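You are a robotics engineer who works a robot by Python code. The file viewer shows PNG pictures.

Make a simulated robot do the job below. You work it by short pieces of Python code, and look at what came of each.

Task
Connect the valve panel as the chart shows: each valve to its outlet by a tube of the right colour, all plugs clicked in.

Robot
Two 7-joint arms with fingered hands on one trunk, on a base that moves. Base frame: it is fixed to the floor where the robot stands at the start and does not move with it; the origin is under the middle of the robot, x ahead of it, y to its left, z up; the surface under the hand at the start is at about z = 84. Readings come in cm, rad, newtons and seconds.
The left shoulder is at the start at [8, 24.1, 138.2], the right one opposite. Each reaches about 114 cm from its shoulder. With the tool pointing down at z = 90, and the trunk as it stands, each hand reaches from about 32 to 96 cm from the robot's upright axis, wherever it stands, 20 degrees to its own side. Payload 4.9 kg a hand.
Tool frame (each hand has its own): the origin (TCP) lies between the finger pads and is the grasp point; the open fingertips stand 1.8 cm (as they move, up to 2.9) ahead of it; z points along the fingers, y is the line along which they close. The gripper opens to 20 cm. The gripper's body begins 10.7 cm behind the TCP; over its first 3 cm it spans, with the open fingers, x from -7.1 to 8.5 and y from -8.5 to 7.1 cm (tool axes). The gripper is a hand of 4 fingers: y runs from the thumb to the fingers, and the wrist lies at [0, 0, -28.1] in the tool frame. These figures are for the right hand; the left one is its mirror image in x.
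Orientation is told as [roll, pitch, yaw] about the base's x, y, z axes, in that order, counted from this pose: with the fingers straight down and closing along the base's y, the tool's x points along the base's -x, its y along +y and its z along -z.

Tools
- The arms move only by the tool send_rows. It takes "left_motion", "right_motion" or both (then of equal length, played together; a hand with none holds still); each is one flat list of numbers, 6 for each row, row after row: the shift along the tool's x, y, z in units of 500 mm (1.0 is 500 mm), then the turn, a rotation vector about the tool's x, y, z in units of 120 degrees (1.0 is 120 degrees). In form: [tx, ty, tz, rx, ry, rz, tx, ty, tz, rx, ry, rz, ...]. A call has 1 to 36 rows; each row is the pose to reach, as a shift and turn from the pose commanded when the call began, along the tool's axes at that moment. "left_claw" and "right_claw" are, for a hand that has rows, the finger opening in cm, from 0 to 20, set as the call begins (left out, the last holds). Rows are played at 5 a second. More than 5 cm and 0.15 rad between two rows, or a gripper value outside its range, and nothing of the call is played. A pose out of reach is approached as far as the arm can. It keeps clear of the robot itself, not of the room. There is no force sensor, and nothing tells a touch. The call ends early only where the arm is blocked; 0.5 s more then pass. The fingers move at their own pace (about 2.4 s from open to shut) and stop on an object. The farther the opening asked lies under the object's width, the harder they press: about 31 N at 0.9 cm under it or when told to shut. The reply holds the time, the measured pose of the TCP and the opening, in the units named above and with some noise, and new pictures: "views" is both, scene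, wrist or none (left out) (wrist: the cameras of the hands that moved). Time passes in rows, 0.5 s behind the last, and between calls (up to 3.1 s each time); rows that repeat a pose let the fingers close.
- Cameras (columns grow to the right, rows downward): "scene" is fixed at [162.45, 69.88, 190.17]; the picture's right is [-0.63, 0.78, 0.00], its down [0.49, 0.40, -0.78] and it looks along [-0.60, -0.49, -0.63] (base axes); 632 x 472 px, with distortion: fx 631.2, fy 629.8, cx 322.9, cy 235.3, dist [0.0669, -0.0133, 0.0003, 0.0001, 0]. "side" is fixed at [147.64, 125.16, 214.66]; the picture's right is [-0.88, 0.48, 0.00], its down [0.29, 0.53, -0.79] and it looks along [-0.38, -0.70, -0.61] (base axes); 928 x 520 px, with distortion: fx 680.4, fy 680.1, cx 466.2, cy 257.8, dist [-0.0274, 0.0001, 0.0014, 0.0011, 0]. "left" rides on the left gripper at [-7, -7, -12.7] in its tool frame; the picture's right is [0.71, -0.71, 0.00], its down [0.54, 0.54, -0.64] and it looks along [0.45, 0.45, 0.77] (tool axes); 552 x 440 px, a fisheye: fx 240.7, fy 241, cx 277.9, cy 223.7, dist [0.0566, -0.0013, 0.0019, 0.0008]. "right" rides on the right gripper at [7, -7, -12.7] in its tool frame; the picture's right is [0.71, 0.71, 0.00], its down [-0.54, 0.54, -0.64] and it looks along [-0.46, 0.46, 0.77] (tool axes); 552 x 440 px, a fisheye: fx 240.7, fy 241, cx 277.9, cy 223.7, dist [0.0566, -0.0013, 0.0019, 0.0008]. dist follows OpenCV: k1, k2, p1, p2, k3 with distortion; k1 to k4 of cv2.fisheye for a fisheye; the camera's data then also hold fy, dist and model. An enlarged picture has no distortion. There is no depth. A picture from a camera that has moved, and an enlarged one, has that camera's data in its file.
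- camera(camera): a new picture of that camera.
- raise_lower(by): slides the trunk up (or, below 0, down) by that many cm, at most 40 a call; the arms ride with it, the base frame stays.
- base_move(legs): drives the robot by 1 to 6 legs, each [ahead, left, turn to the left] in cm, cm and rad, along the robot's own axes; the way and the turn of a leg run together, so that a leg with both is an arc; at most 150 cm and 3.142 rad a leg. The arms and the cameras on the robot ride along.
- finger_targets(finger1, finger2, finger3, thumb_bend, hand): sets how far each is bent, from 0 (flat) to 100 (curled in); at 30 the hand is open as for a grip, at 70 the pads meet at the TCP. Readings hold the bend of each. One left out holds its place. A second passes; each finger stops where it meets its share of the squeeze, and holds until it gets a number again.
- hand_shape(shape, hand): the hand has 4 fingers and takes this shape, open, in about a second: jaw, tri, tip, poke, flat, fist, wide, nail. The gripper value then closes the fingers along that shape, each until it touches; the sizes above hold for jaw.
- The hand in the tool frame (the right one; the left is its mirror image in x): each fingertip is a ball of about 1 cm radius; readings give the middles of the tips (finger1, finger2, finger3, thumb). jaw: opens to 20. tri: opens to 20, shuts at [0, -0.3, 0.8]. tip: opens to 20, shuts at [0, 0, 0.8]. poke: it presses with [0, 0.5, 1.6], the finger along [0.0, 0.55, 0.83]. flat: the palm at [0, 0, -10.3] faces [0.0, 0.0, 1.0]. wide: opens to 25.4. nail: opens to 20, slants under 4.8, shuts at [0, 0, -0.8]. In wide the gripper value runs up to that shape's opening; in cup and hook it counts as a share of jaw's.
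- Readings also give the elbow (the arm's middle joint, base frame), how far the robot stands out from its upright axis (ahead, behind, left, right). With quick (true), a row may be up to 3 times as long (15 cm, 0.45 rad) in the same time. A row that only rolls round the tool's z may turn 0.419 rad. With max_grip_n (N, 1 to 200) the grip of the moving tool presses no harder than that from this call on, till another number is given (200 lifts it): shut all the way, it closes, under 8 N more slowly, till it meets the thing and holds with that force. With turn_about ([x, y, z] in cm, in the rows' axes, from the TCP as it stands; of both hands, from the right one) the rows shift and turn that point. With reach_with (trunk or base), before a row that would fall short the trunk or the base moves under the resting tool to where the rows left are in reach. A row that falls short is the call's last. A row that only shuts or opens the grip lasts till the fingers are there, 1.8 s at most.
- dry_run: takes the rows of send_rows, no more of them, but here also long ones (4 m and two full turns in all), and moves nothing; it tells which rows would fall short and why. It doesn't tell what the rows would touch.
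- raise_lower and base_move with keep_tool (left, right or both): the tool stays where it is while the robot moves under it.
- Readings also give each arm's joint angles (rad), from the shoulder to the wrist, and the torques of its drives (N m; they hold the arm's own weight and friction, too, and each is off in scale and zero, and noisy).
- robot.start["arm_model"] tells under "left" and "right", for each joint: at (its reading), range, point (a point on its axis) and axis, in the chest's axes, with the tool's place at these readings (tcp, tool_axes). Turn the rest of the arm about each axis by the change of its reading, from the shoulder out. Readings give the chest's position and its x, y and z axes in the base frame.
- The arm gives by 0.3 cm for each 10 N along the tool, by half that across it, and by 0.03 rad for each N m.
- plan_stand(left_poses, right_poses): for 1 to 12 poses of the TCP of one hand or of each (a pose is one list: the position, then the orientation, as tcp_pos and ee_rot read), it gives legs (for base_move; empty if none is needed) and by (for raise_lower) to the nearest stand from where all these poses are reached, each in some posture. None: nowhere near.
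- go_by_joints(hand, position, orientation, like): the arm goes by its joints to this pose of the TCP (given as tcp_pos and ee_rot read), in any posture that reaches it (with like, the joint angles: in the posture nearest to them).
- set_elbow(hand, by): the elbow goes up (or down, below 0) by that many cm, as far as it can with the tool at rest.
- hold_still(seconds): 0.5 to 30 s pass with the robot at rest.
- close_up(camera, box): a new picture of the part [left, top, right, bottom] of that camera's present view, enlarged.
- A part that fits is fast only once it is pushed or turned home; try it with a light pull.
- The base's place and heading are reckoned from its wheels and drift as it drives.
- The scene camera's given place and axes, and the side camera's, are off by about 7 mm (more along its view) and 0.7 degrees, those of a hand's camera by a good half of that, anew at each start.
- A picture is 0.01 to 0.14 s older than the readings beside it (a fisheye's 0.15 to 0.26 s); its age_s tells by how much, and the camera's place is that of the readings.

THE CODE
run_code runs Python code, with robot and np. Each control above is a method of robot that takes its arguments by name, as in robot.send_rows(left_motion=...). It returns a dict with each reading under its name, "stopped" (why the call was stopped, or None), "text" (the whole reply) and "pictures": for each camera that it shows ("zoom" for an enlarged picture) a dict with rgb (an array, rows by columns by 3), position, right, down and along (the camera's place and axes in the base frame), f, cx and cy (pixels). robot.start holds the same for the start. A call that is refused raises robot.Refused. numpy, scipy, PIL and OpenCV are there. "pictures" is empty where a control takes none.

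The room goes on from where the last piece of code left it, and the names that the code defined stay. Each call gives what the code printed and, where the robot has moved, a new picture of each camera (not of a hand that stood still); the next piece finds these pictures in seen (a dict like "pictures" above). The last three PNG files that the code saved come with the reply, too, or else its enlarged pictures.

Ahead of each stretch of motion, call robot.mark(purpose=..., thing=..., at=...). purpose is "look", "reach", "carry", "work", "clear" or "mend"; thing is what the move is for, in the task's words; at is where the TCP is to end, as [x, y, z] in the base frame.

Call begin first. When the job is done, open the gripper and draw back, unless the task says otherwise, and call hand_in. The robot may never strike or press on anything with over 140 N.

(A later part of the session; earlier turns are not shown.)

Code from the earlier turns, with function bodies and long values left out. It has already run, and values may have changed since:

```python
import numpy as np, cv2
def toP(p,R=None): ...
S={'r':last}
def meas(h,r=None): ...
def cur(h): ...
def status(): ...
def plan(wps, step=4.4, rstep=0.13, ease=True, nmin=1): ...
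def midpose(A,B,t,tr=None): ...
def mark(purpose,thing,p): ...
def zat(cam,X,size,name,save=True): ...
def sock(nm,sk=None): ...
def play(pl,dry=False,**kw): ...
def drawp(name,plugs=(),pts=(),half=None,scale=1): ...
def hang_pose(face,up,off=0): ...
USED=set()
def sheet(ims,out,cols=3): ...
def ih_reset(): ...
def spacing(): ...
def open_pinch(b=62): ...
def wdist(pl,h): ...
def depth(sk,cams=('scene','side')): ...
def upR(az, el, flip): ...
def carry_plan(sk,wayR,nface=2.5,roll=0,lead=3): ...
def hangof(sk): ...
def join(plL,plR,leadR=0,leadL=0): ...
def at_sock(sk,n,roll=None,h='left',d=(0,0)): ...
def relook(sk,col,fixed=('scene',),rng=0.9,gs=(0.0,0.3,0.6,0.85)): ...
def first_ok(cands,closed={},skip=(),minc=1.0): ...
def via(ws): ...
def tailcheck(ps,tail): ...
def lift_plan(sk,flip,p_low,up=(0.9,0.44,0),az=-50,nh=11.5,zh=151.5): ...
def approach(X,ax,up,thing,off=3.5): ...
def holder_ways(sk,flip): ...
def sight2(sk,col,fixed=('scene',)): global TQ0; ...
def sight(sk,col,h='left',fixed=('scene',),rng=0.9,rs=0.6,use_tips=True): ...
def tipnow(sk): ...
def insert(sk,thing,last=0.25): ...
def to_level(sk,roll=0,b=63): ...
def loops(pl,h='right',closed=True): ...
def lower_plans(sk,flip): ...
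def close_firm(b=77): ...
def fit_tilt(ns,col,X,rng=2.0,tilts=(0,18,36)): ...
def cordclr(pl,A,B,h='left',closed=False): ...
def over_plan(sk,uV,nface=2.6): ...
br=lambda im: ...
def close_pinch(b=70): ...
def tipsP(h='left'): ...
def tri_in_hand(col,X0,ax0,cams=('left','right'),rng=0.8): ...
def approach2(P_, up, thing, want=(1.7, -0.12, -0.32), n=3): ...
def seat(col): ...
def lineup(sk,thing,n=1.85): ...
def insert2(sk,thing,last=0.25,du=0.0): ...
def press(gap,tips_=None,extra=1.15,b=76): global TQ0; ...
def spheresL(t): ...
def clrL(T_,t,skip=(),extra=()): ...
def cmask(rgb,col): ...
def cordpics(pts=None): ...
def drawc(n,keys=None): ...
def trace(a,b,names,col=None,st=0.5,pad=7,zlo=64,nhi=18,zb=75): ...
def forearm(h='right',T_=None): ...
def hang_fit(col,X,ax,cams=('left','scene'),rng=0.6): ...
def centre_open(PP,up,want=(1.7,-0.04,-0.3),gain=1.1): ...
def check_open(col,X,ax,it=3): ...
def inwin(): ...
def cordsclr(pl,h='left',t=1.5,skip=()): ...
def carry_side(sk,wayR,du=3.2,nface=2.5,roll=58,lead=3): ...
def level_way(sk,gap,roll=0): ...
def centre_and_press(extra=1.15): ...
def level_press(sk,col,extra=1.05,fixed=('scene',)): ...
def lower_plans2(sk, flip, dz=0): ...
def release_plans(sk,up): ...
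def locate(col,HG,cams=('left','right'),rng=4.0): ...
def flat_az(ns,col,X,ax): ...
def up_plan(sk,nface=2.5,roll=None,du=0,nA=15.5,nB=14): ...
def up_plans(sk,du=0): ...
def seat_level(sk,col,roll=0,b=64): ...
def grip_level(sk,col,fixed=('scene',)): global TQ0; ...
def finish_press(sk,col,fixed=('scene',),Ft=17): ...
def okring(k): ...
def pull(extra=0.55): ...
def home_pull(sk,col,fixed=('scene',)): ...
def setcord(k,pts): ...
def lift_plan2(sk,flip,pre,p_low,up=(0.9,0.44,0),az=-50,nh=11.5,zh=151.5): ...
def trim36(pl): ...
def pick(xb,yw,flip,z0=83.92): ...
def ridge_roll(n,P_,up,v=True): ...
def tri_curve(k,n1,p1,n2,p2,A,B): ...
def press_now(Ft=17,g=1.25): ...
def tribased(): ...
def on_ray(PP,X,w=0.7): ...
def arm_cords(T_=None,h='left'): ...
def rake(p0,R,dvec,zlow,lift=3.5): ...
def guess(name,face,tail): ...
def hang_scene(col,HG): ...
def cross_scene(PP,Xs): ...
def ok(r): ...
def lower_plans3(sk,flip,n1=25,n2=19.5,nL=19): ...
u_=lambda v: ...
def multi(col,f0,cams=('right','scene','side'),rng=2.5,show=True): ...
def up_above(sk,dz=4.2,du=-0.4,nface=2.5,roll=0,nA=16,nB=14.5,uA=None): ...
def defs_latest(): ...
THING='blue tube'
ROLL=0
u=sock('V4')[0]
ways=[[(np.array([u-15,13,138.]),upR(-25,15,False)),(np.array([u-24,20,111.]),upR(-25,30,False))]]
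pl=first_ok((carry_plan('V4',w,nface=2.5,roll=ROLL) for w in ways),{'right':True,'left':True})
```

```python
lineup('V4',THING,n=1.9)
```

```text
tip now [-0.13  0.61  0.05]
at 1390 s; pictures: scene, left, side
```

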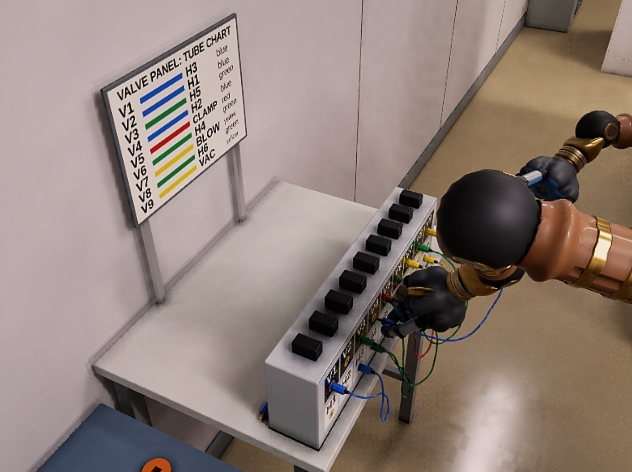

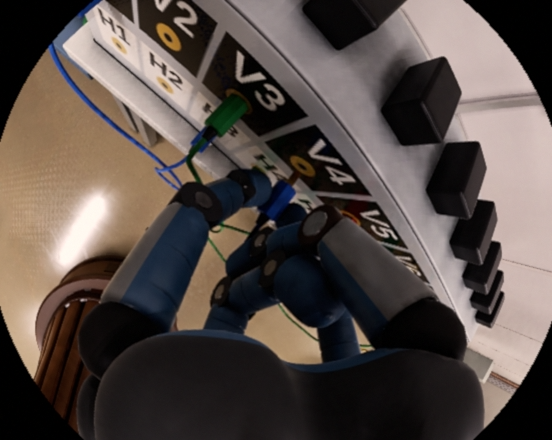

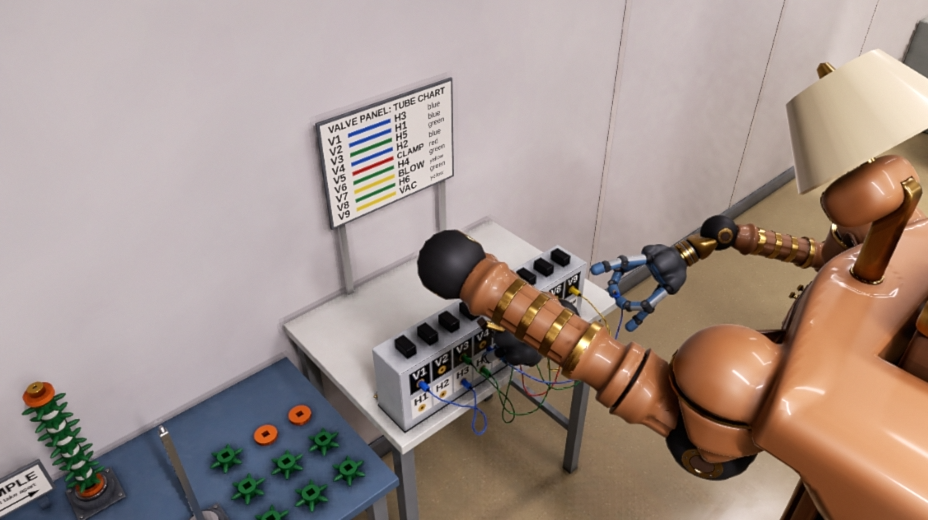

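```python
sight2('V4','b',('scene',))
if np.abs(S['tip'][[0,2]]).max()<0.2: print(insert2('V4',THING))
```

```text
left [('V4', 57), ('V2', 60), ('V4', 36)] shift [-0.19 -0.3   0.14] rot [ 0.06  0.24 -0.95] res 0.9
scene [('V3', 35), ('V4', 55), ('V5', 36)] shift [-0.01 -0.01  0.01] rot [ 0. -0.  0.] res 0.4
left face from pinch (ax,left,up) [1.58 0.1  0.  ] axis left/up deg [-2.9  0.6]
edges [np.int64(157), np.int64(82)]
tip - socket (u,n,z) [0.05 0.55 0.09] face [0.04 2.   0.08] axis err deg (u,z) [0.  0.2]
tips [-1.61 -0.01  1.02  1.44  0.07  0.95] left by tips 0.09
off [-0.23 -0.41  0.19]
start err [ 0.   -0.03  0.04] F on plug [-1. -3. -0.] tips [-1.63  0.1   1.16  1.4   0.13  1.01]
tip [-0.06 -0.52  0.17] fingers moved [-0.02  0.11  0.14 -0.04  0.06  0.06]
in err [ 0.15  0.16 -0.01] F on plug [-0. -5. -0.] tips [-1.55  0.3   1.08  1.42  0.29  1.03]
tip [ 0.09 -1.14  0.32]
True
at 1393 s; pictures: scene, left, side, a.png
```

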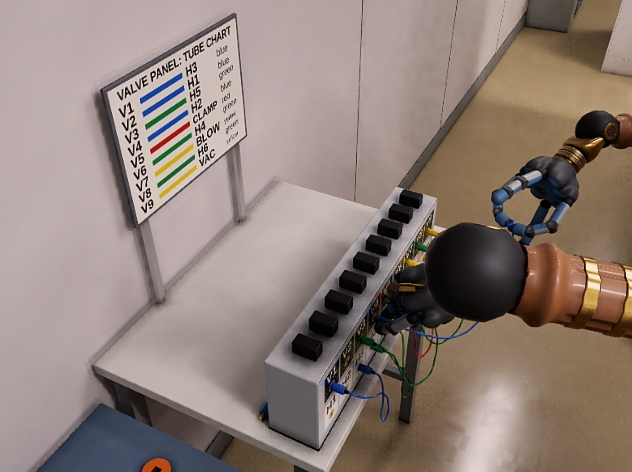

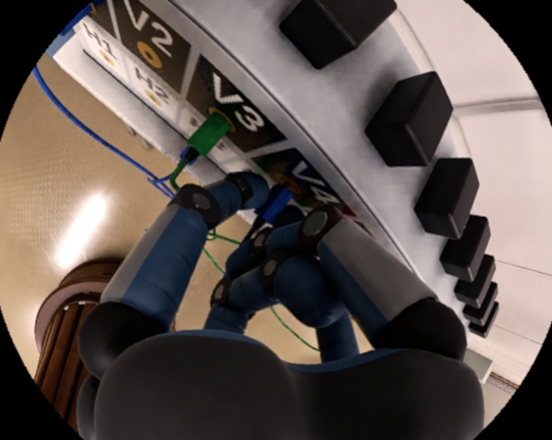

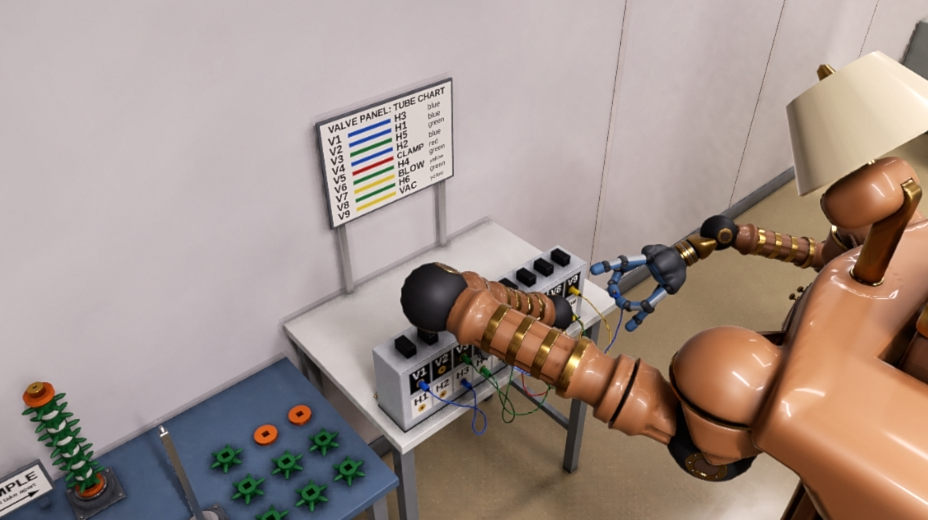

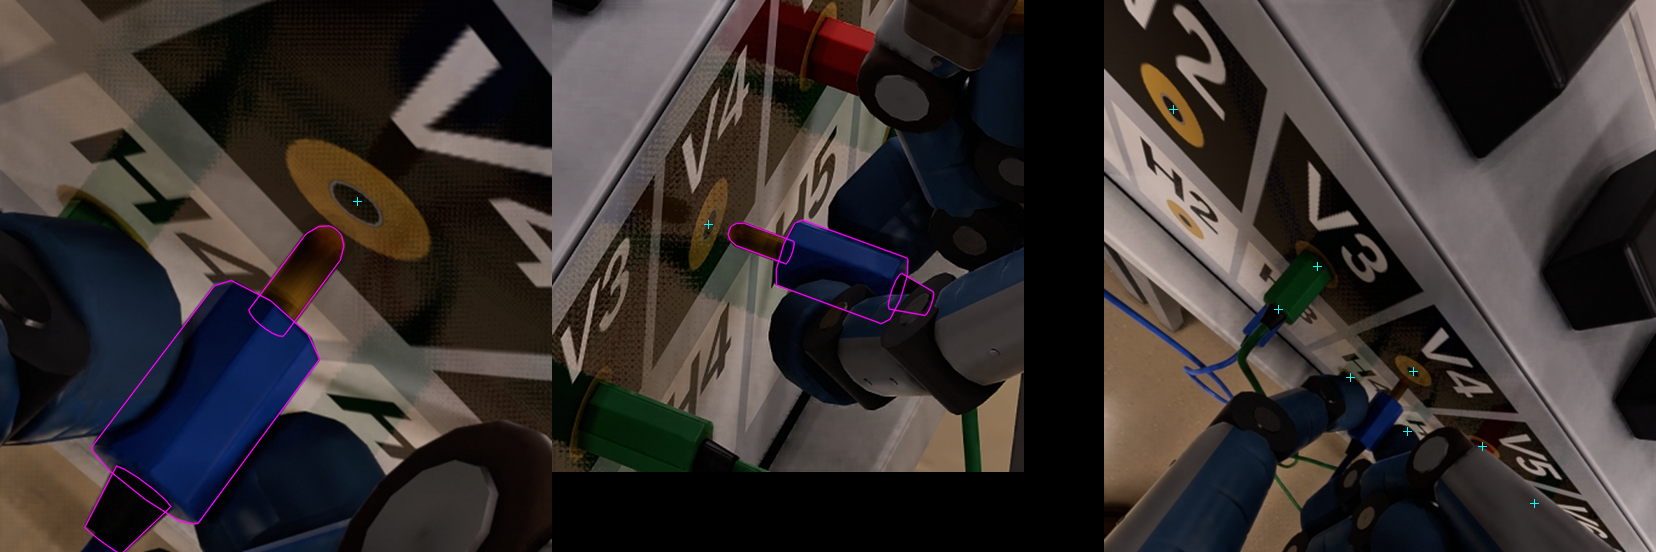

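```python
mark('work',THING,at_sock('V4',0.0)[0])
seat_level('V4','b',roll=0,b=64)
```

```text
gap 0.55 axis(u,z) [1.7 4.1] 187 grip point [-0.09  2.34 -0.16] tips [ 1.39  2.13 -0.03 -1.57  2.01  0.01]
V5 0.8 [4.4, 0.0, -1.2] | V3 0.9 [-4.4, 0.0, -1.2] | panel 1.2 [2.4, 0.0, 0.9]
V3 0.4 [-4.4, 0.0, -1.2] | V5 0.9 [4.4, 0.0, -1.2] | panel 1.9 [-2.4, 0.0, 0.9]
V3 0.4 [-4.4, 0.0, -1.2] | V5 1.0 [4.4, 0.0, -1.2] | panel 2.0 [-2.4, 0.0, 0.9]
V3 0.4 [-4.4, 0.0, -1.2] | V5 1.0 [4.4, 0.0, -1.2] | panel 2.0 [-2.4, 0.0, 0.9]
left to cords: ['V3 [(0, 1.3), (1, 1.0), (2, 0.9), (3, 0.9), (4, 0.8), (5, 0.7), (6, 0.6), (7, 0.5)] at [-4.45  0.   -1.2 ]', 'V5 [(0, 1.5), (1, 1.3), (2, 1.3), (3, 1.3), (4, 1.2), (5, 1.2), (6, 1.2), (7, 1.2)] at [ 4.45  0.   -1.2 ]']
48.0
rows 8 every row is in reach
left V3 0.8 (row 1, at [-3.5  0.  -1.2]); V5 0.9 (row 0, at [ 3.5  0.  -1.2]); panel 1.2 (row 0, at [1.5 0.  0.9])
candidate 0
bend [64.0, 100.0, 64.0, 93.0] spacing 4.86
t 1396.3 base [-0.61 72.75] -90.3 chest z 137.58
left tcp [ 6.54  4.01 97.1 ] err [-0.09  0.   -0.11] [ 0.14 -0.27  0.04] elbow [ 40.37  25.8  122.91] q [ 0.47  1.31 -2.4   2.02 -0.5  -1.78 -0.99] bend [64.0, 100.0, 64.0, 93.0]
right tcp [-17.36  19.67 110.91] err [ 0.25 -0.33 -0.09] [-0.12 -0.25 -0.24] elbow [-65.28  62.07 117.65] q [ 1.61  1.12 -1.73  2.4   1.57 -0.82 -2.05] bend [26.0, 74.0, 26.0, 62.0]
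at 1397 s; pictures: scene, left, side, b.png
```

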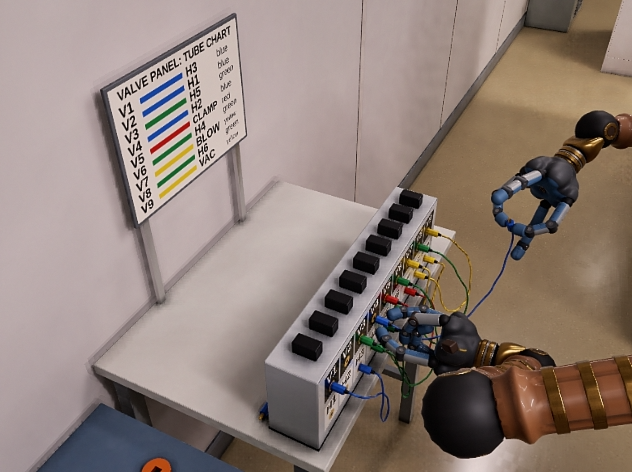

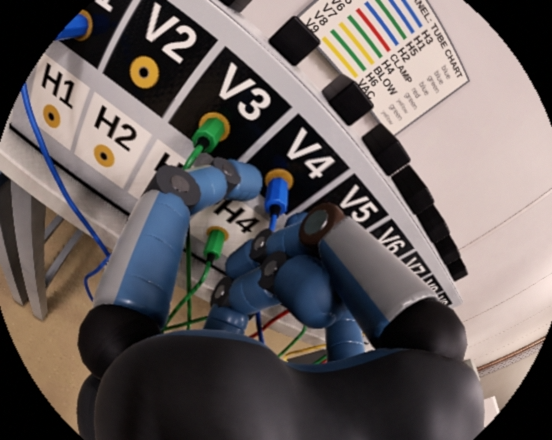

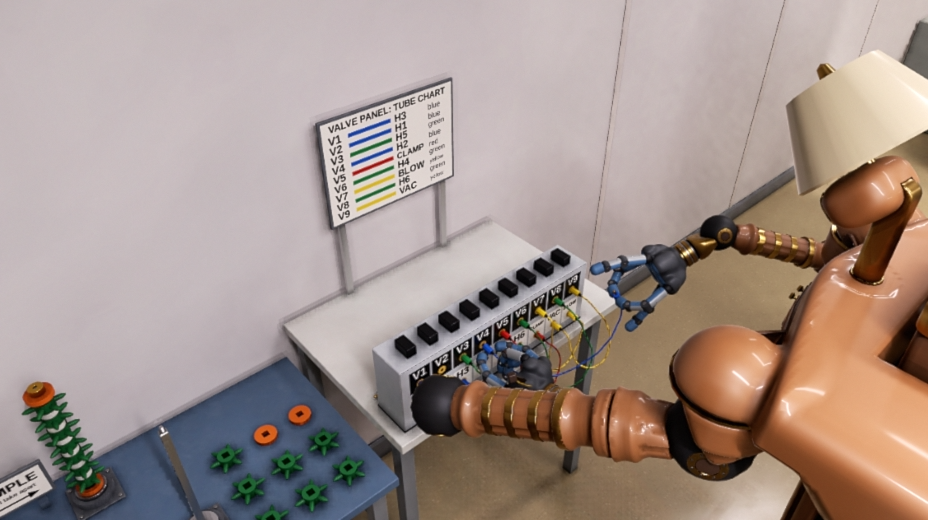

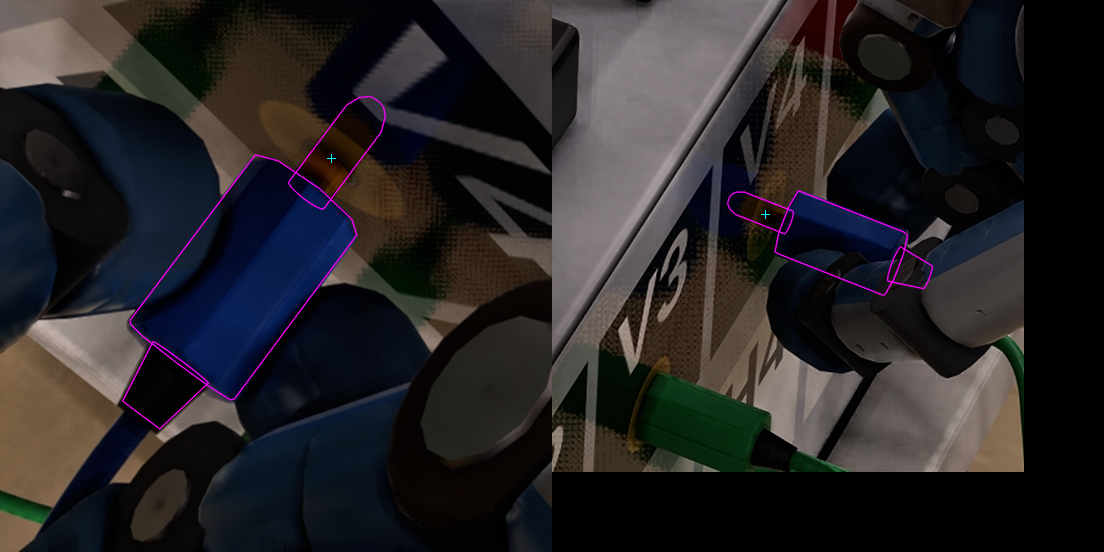

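```python
grip_level('V4','b',fixed=('scene','side'))
```

```text
gap 0.61 axis(u,z) [0.5 5.5] 251 grip point [ 0.    2.4  -0.22] tips [ 2.52  2.99 -0.25 -2.46  3.08 -0.23]
centred by [-0.02 -0.3   0.05]
bend [69.0, 100.0, 69.0, 94.0] spacing 2.99
start err [-0.1   0.38 -0.24] F on plug [-1. -8.  2.] tips [-1.55 -0.04  0.65  1.37  0.03  0.65]
e0 [-0.2   0.07 -0.05]
at 1411 s; pictures: scene, left, side, b.png
```

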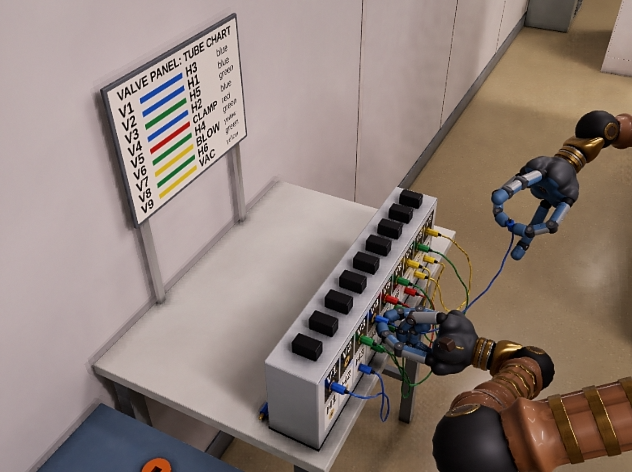

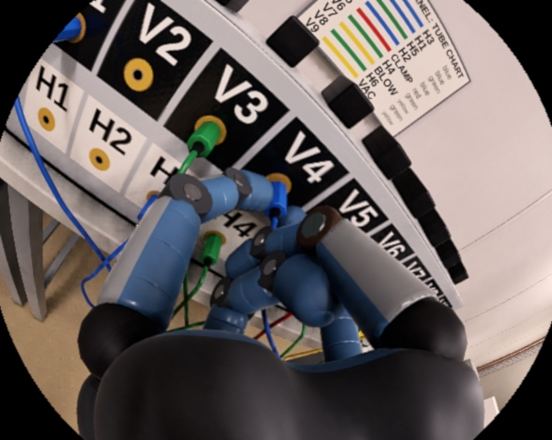

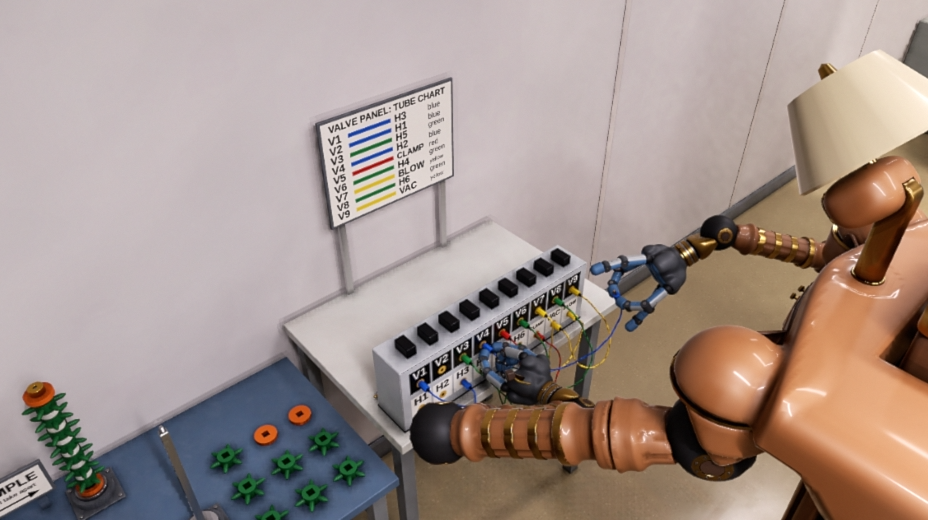

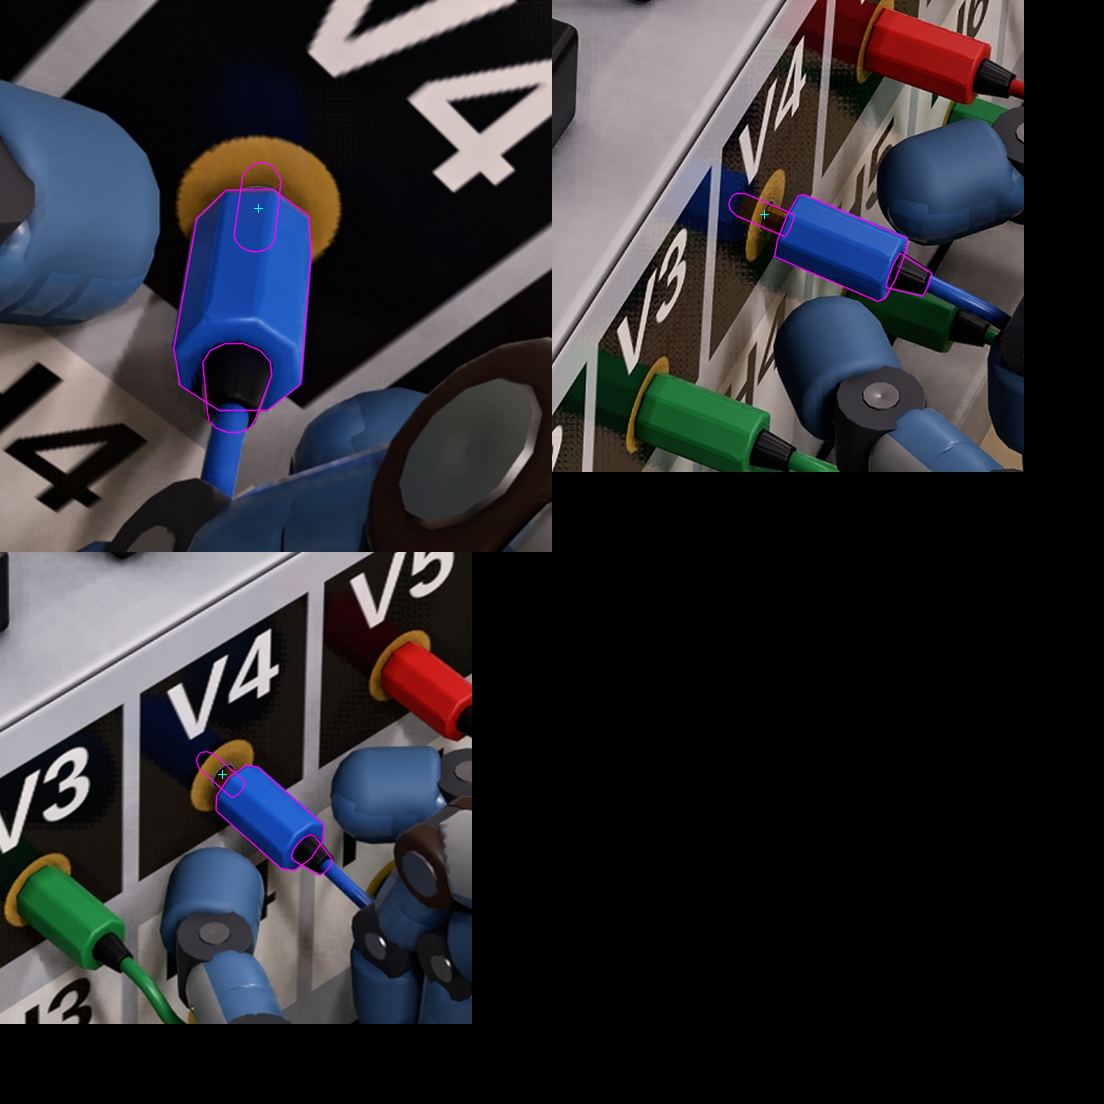

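```python
ims=relook('V4','b',gs=(0.35,0.6),fixed=('scene','side')); sheet(ims,'b',3)
if 0.3<S['gap']<0.8 and np.abs(S['ctr'][[0,2]]).max()<0.3: press_now()
```

```text
gap 0.47 axis(u,z) [0.1 0.2] 153 grip point [-0.03  2.27 -0.03] tips [ 1.49  2.58 -0.04 -1.43  2.62 -0.12]
push [ 0.04 -0.97  0.03] from F 8
push err [-0.14  0.82 -0.03] F on plug [ -1. -14.   2.] tips [-1.58 -0.03  0.49  1.45  0.07  0.55]
spacing 3.03
at 1420 s; pictures: scene, left, side, b.png
```

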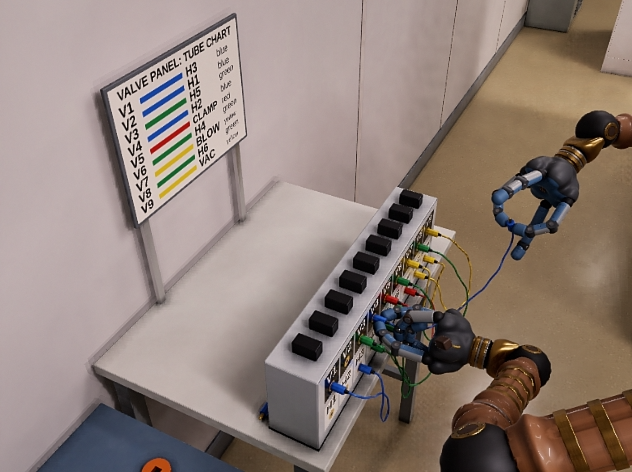

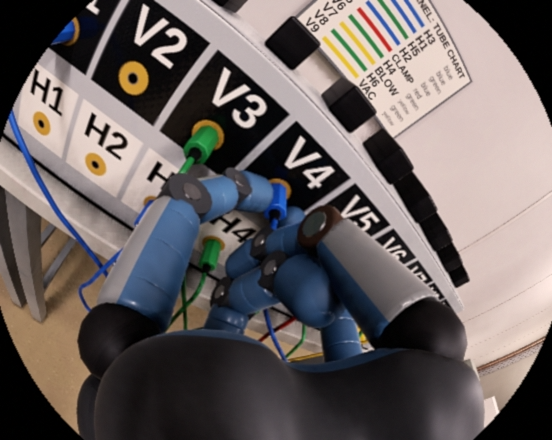

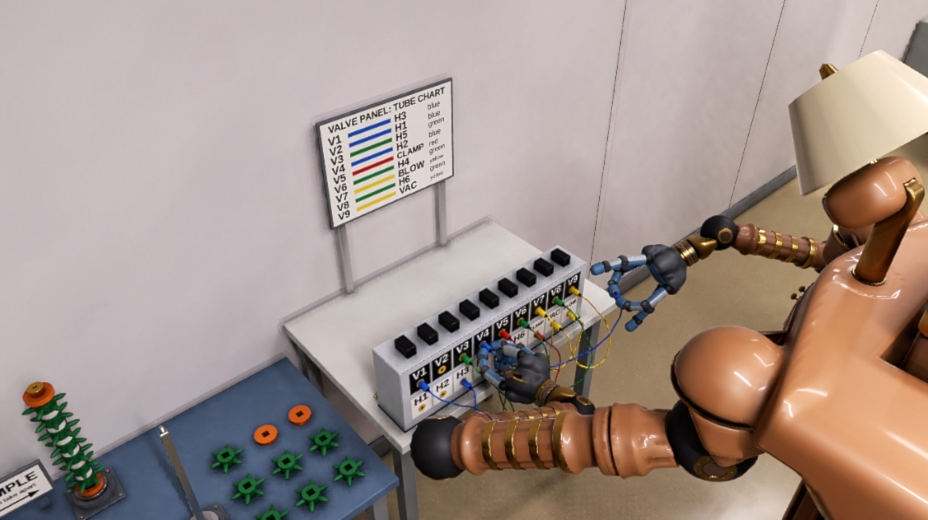

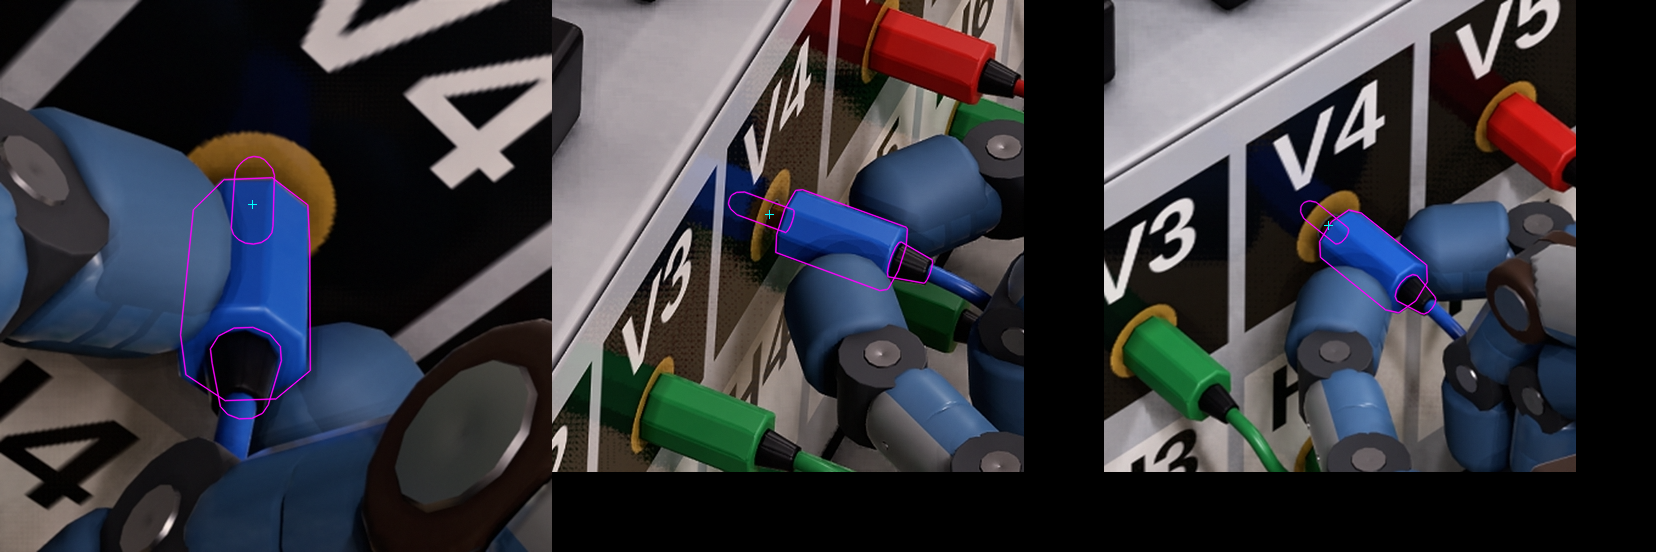

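```python
home_pull('V4','b',fixed=('scene','side'))
```

```text
gap 0.05 axis(u,z) [-1.2 -1.7] 148 grip point [0.01 1.85 0.05] tips [ 1.57  2.15  0.04 -1.46  2.14 -0.07]
 err [-0.14  0.82 -0.03] F on plug [ -1. -14.   2.] tips [-1.58 -0.03  0.49  1.45  0.07  0.55]
pull 1.40 err [-0.06 -0.36 -0.16] F on plug [-1.  8.  1.] tips [-1.45  0.06  0.62  1.45  0.11  0.6 ]
spacing 2.90
at 1422 s; pictures: scene, left, side, b.png
```

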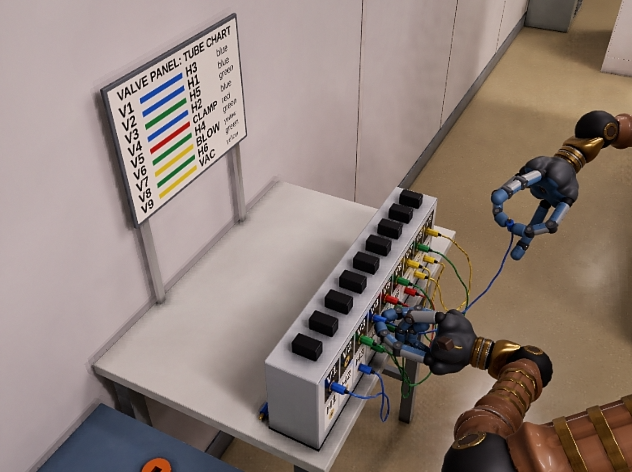

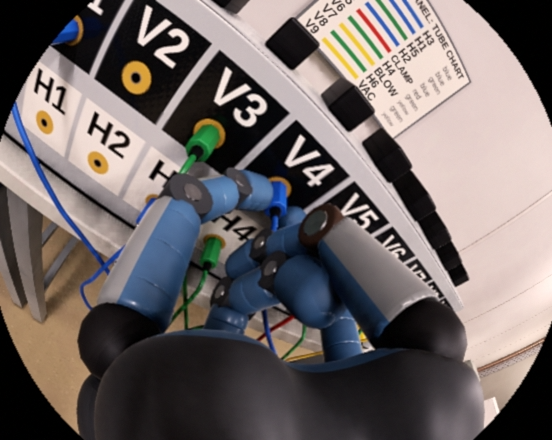

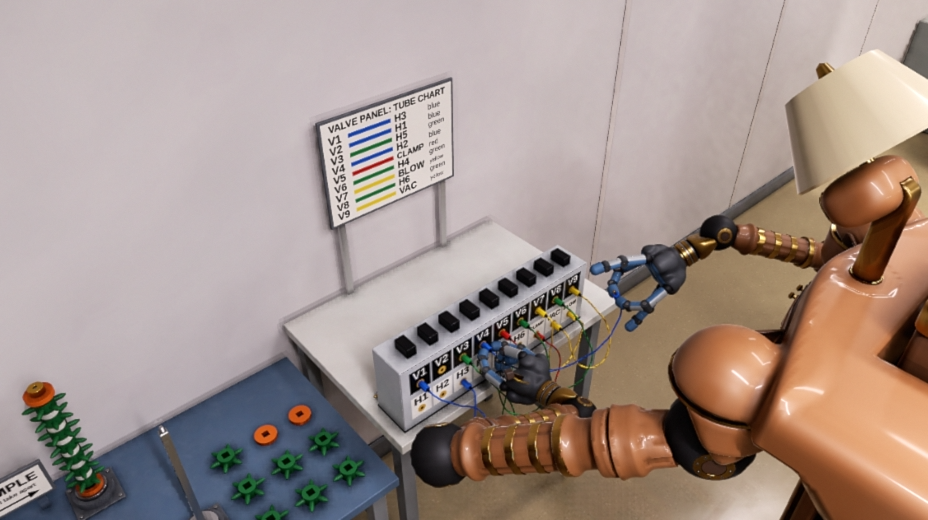

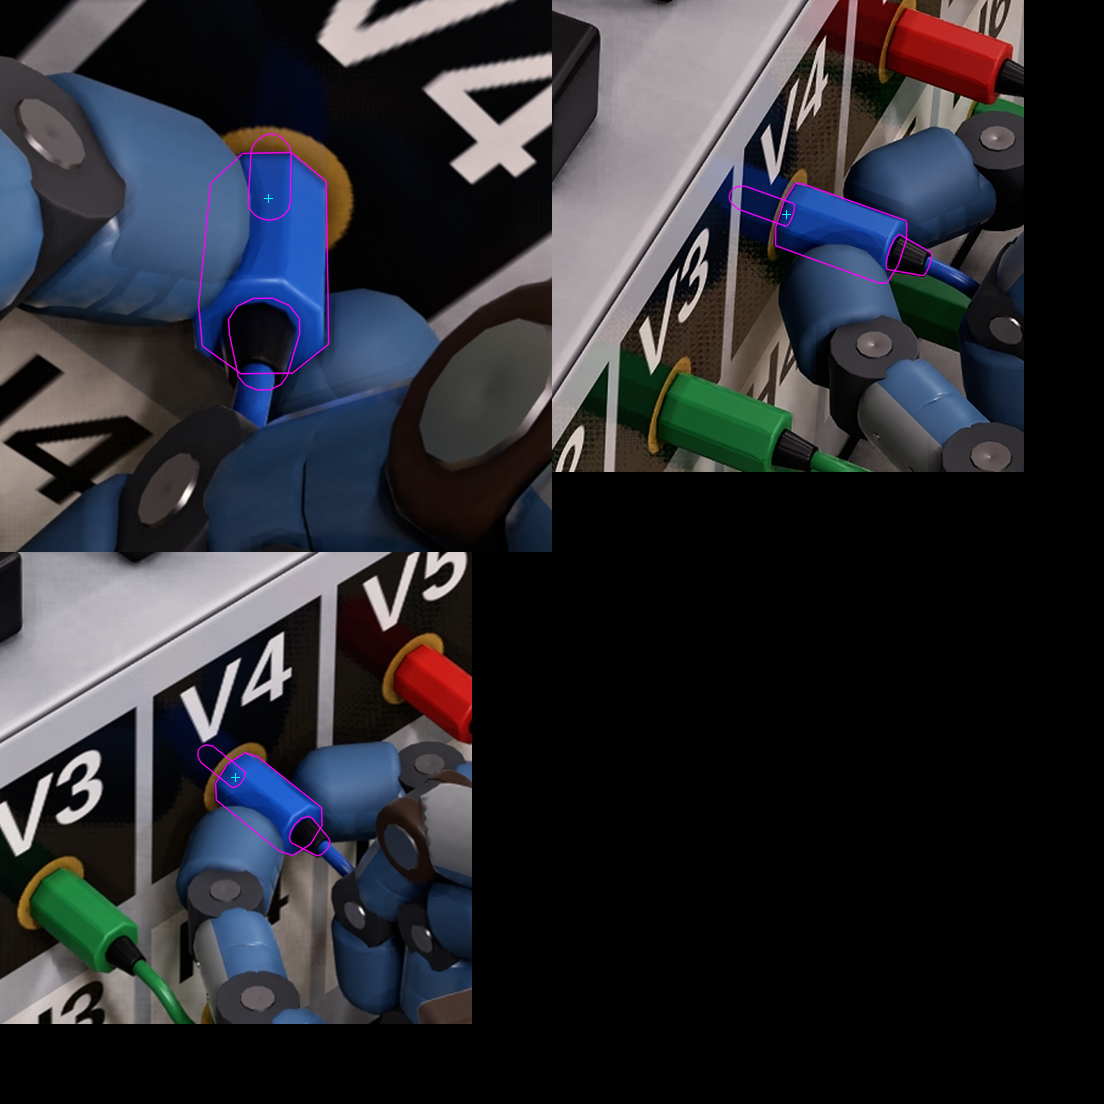

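```python
ims=depth('V4'); USED.add('V4')
zat('scene',sock('V4')+[-2,9,-4],150,'q1',0); zat('side',sock('V4')+[-2,9,-4],150,'q2',0)
sheet([br(drawp('q1',[],[])),br(drawp('q2',[],[]))],'a',2)
pl=first_ok(lower_plans3('V4',False),{'right':True},skip=('V4',),minc=-0.3)
cordsclr(pl,'left',2.75); cordsclr(pl,'right'); print(wdist(pl,'left').min(),wdist(pl,'left').max(),wdist(pl,'right').min(),wdist(pl,'right').max())
print([round(float(np.linalg.norm(T_[0]-sock('V4'))),1) for T_ in pl['right']], pl['right'][-1][0])
```

```text
V4 ['scene gap 0.05 ax [ 0.1 -1.6] n53', 'side gap 0.03 ax [ 1.  -1.5] n41']
rows 30 every row is in reach
left V3 0.5 (row 0, at [-4.   0.   0.9]); V5 1.2 (row 0, at [4.  0.  0.9]); panel 3.4 (row 0, at [-4.   0.   0.9])
right table 10.9 (row 20, at [-12.6   0.   -1. ]); H7 11.5 (row 18, at [-12.6   0.   -1. ]); H6 12.1 (row 18, at [-12.6   0.   -1. ])
hands 14.2 (row 6)
candidate 0
left to cords: ['V3 [(0, 1.8)] at [-4.75  0.   -1.2 ]', 'V5 [] at [ 4.75  0.   -1.2 ]']
right to cords: ['V8 [] at [-12.6   0.   -1. ]']
37.0 69.0 39.0 77.0
[33.7, 33.2, 32.6, 32.0, 31.7, 31.5, 31.4, 31.4, 31.4, 31.4, 31.4, 31.5, 31.6, 31.7, 31.9, 32.2, 32.6, 33.3, 34.3, 35.6, 36.8, 38.0, 39.3, 40.6, 42.1, 43.4, 43.6, 43.5, 43.5, 43.6] [ 3.2   7.44 54.75]
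at 1422 s; pictures: scene, side, a.png
```

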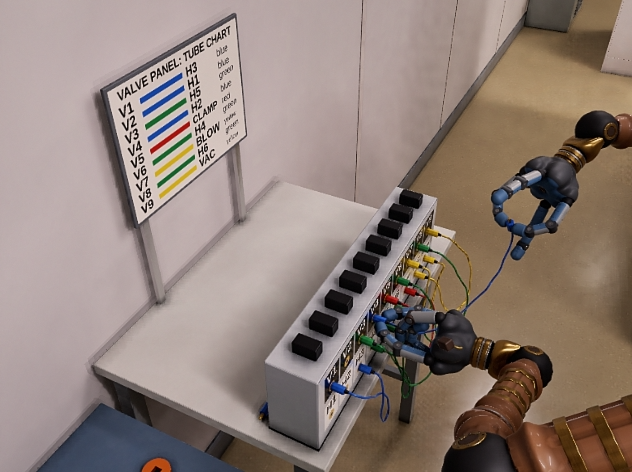

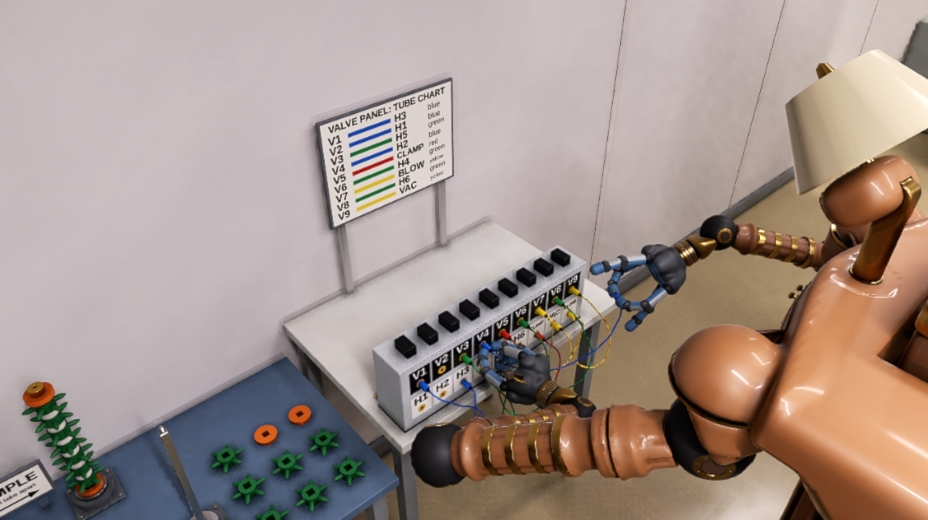

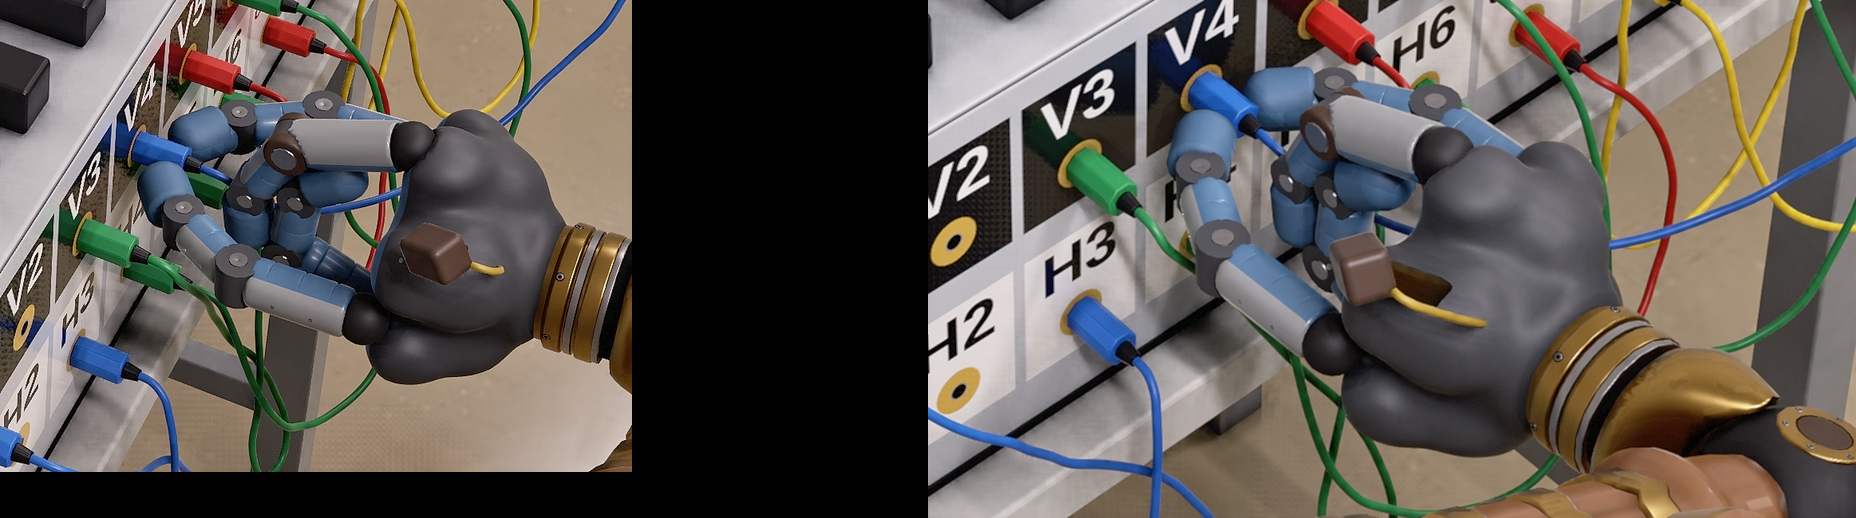

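```python
mark('carry',THING,pl['right'][-1][0])
open_pinch(63); play(pl); status()
```

```text
bend [63.0, 100.0, 63.0, 93.0] spacing 5.51
t 1434.0 base [-0.61 72.76] -90.3 chest z 137.52
left tcp [29.25 18.81 65.15] err [-0.14 -0.19  0.15] [-0.14  0.11  0.07] elbow [ 60.54  50.54 117.23] q [ 1.27  1.17 -2.54  1.5   0.18  0.3   0.61] bend [63.0, 100.0, 63.0, 93.0]
right tcp [ 3.31  7.1  54.49] err [ 0.12 -0.33 -0.26] [-0.18 -0.04 -0.14] elbow [-1.68 56.82 99.97] q [ 1.73 -0.61 -1.19  1.16  0.22 -0.62 -1.39] bend [26.0, 74.0, 26.0, 63.0]
at 1434 s; pictures: scene, right, left, side
```

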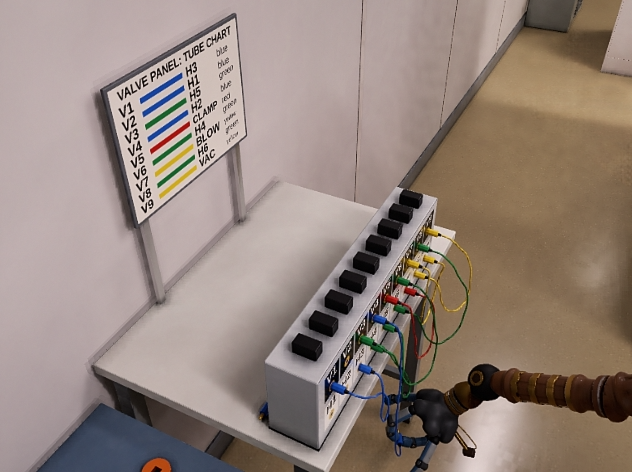

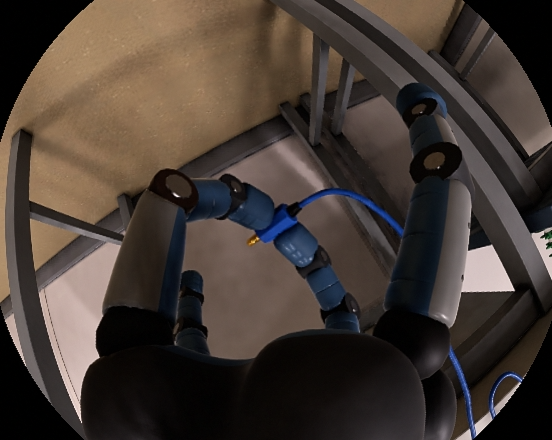

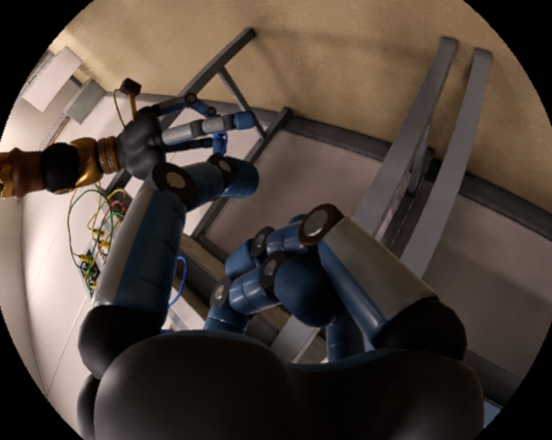

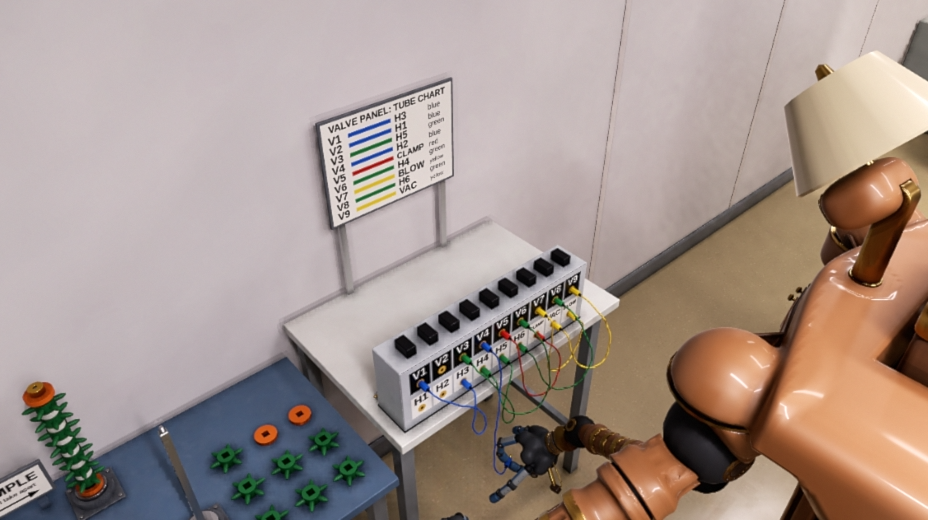

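```python
pR=toP(*meas('right'))[0]
zat('scene',pR+[0,2,9],190,'q1',0); zat('side',pR+[0,2,12],200,'q2',0)
sheet([br(drawp(n_,[],[])) for n_ in ('q1','q2')],'a',2)
def release_plans2(sk,up,dn=3.5,off=7.5):
    u,_,z=sock(sk); T0=cur('right'); zt=T0[1][:,2]; HG=hangof(sk)+[0,dn,0]
    for P2,R2 in (((u-26,17.5,z-32.5),upR(-22,32,True)),((u-24,18,z-33.5),upR(-35,35,True))):
        plR=[T0]*3+plan({'right':[(T0[0]-zt*4+[0,1,-1],T0[1]),(np.array([u-14,14.5,z-39]),midpose(T0,(0,R2),0.4)[1]),(np.array(P2,float),R2)]},rstep=0.14)['right']
        plL=plan({'left':[hang_pose(HG,up,off)]},step=3.0)['left']
        yield join(plL,plR,leadR=max(7,len(plR)-len(plL)))
UPH=np.array([0.72,0.69,0])
pl=first_ok(release_plans2('V4',UPH),minc=0.5)
cordsclr(pl,'left',2.75); cordsclr(pl,'right'); print(wdist(pl,'left').max(),wdist(pl,'right').max())
```

```text
rows 16 every row is in reach
left blue 10.6 (row 8, at [ 7.3  0.  -4.5]); legL 10.8 (row 11, at [ 7.3  0.  -4.5]); table 15.5 (row 0, at [ 7.3  0.  -4.5])
right table 11.0 (row 14, at [14.6  0.  -1. ]); H7 14.2 (row 14, at [14.6  0.  -1. ]); panel 14.9 (row 14, at [14.6  0.  -1. ])
hands 12.8 (row 3)
candidate 0
left to cords: []
right to cords: ['V8 [] at [12.6  0.  -1. ]']
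78.0 77.0
at 1434 s; pictures: scene, side, a.png
```

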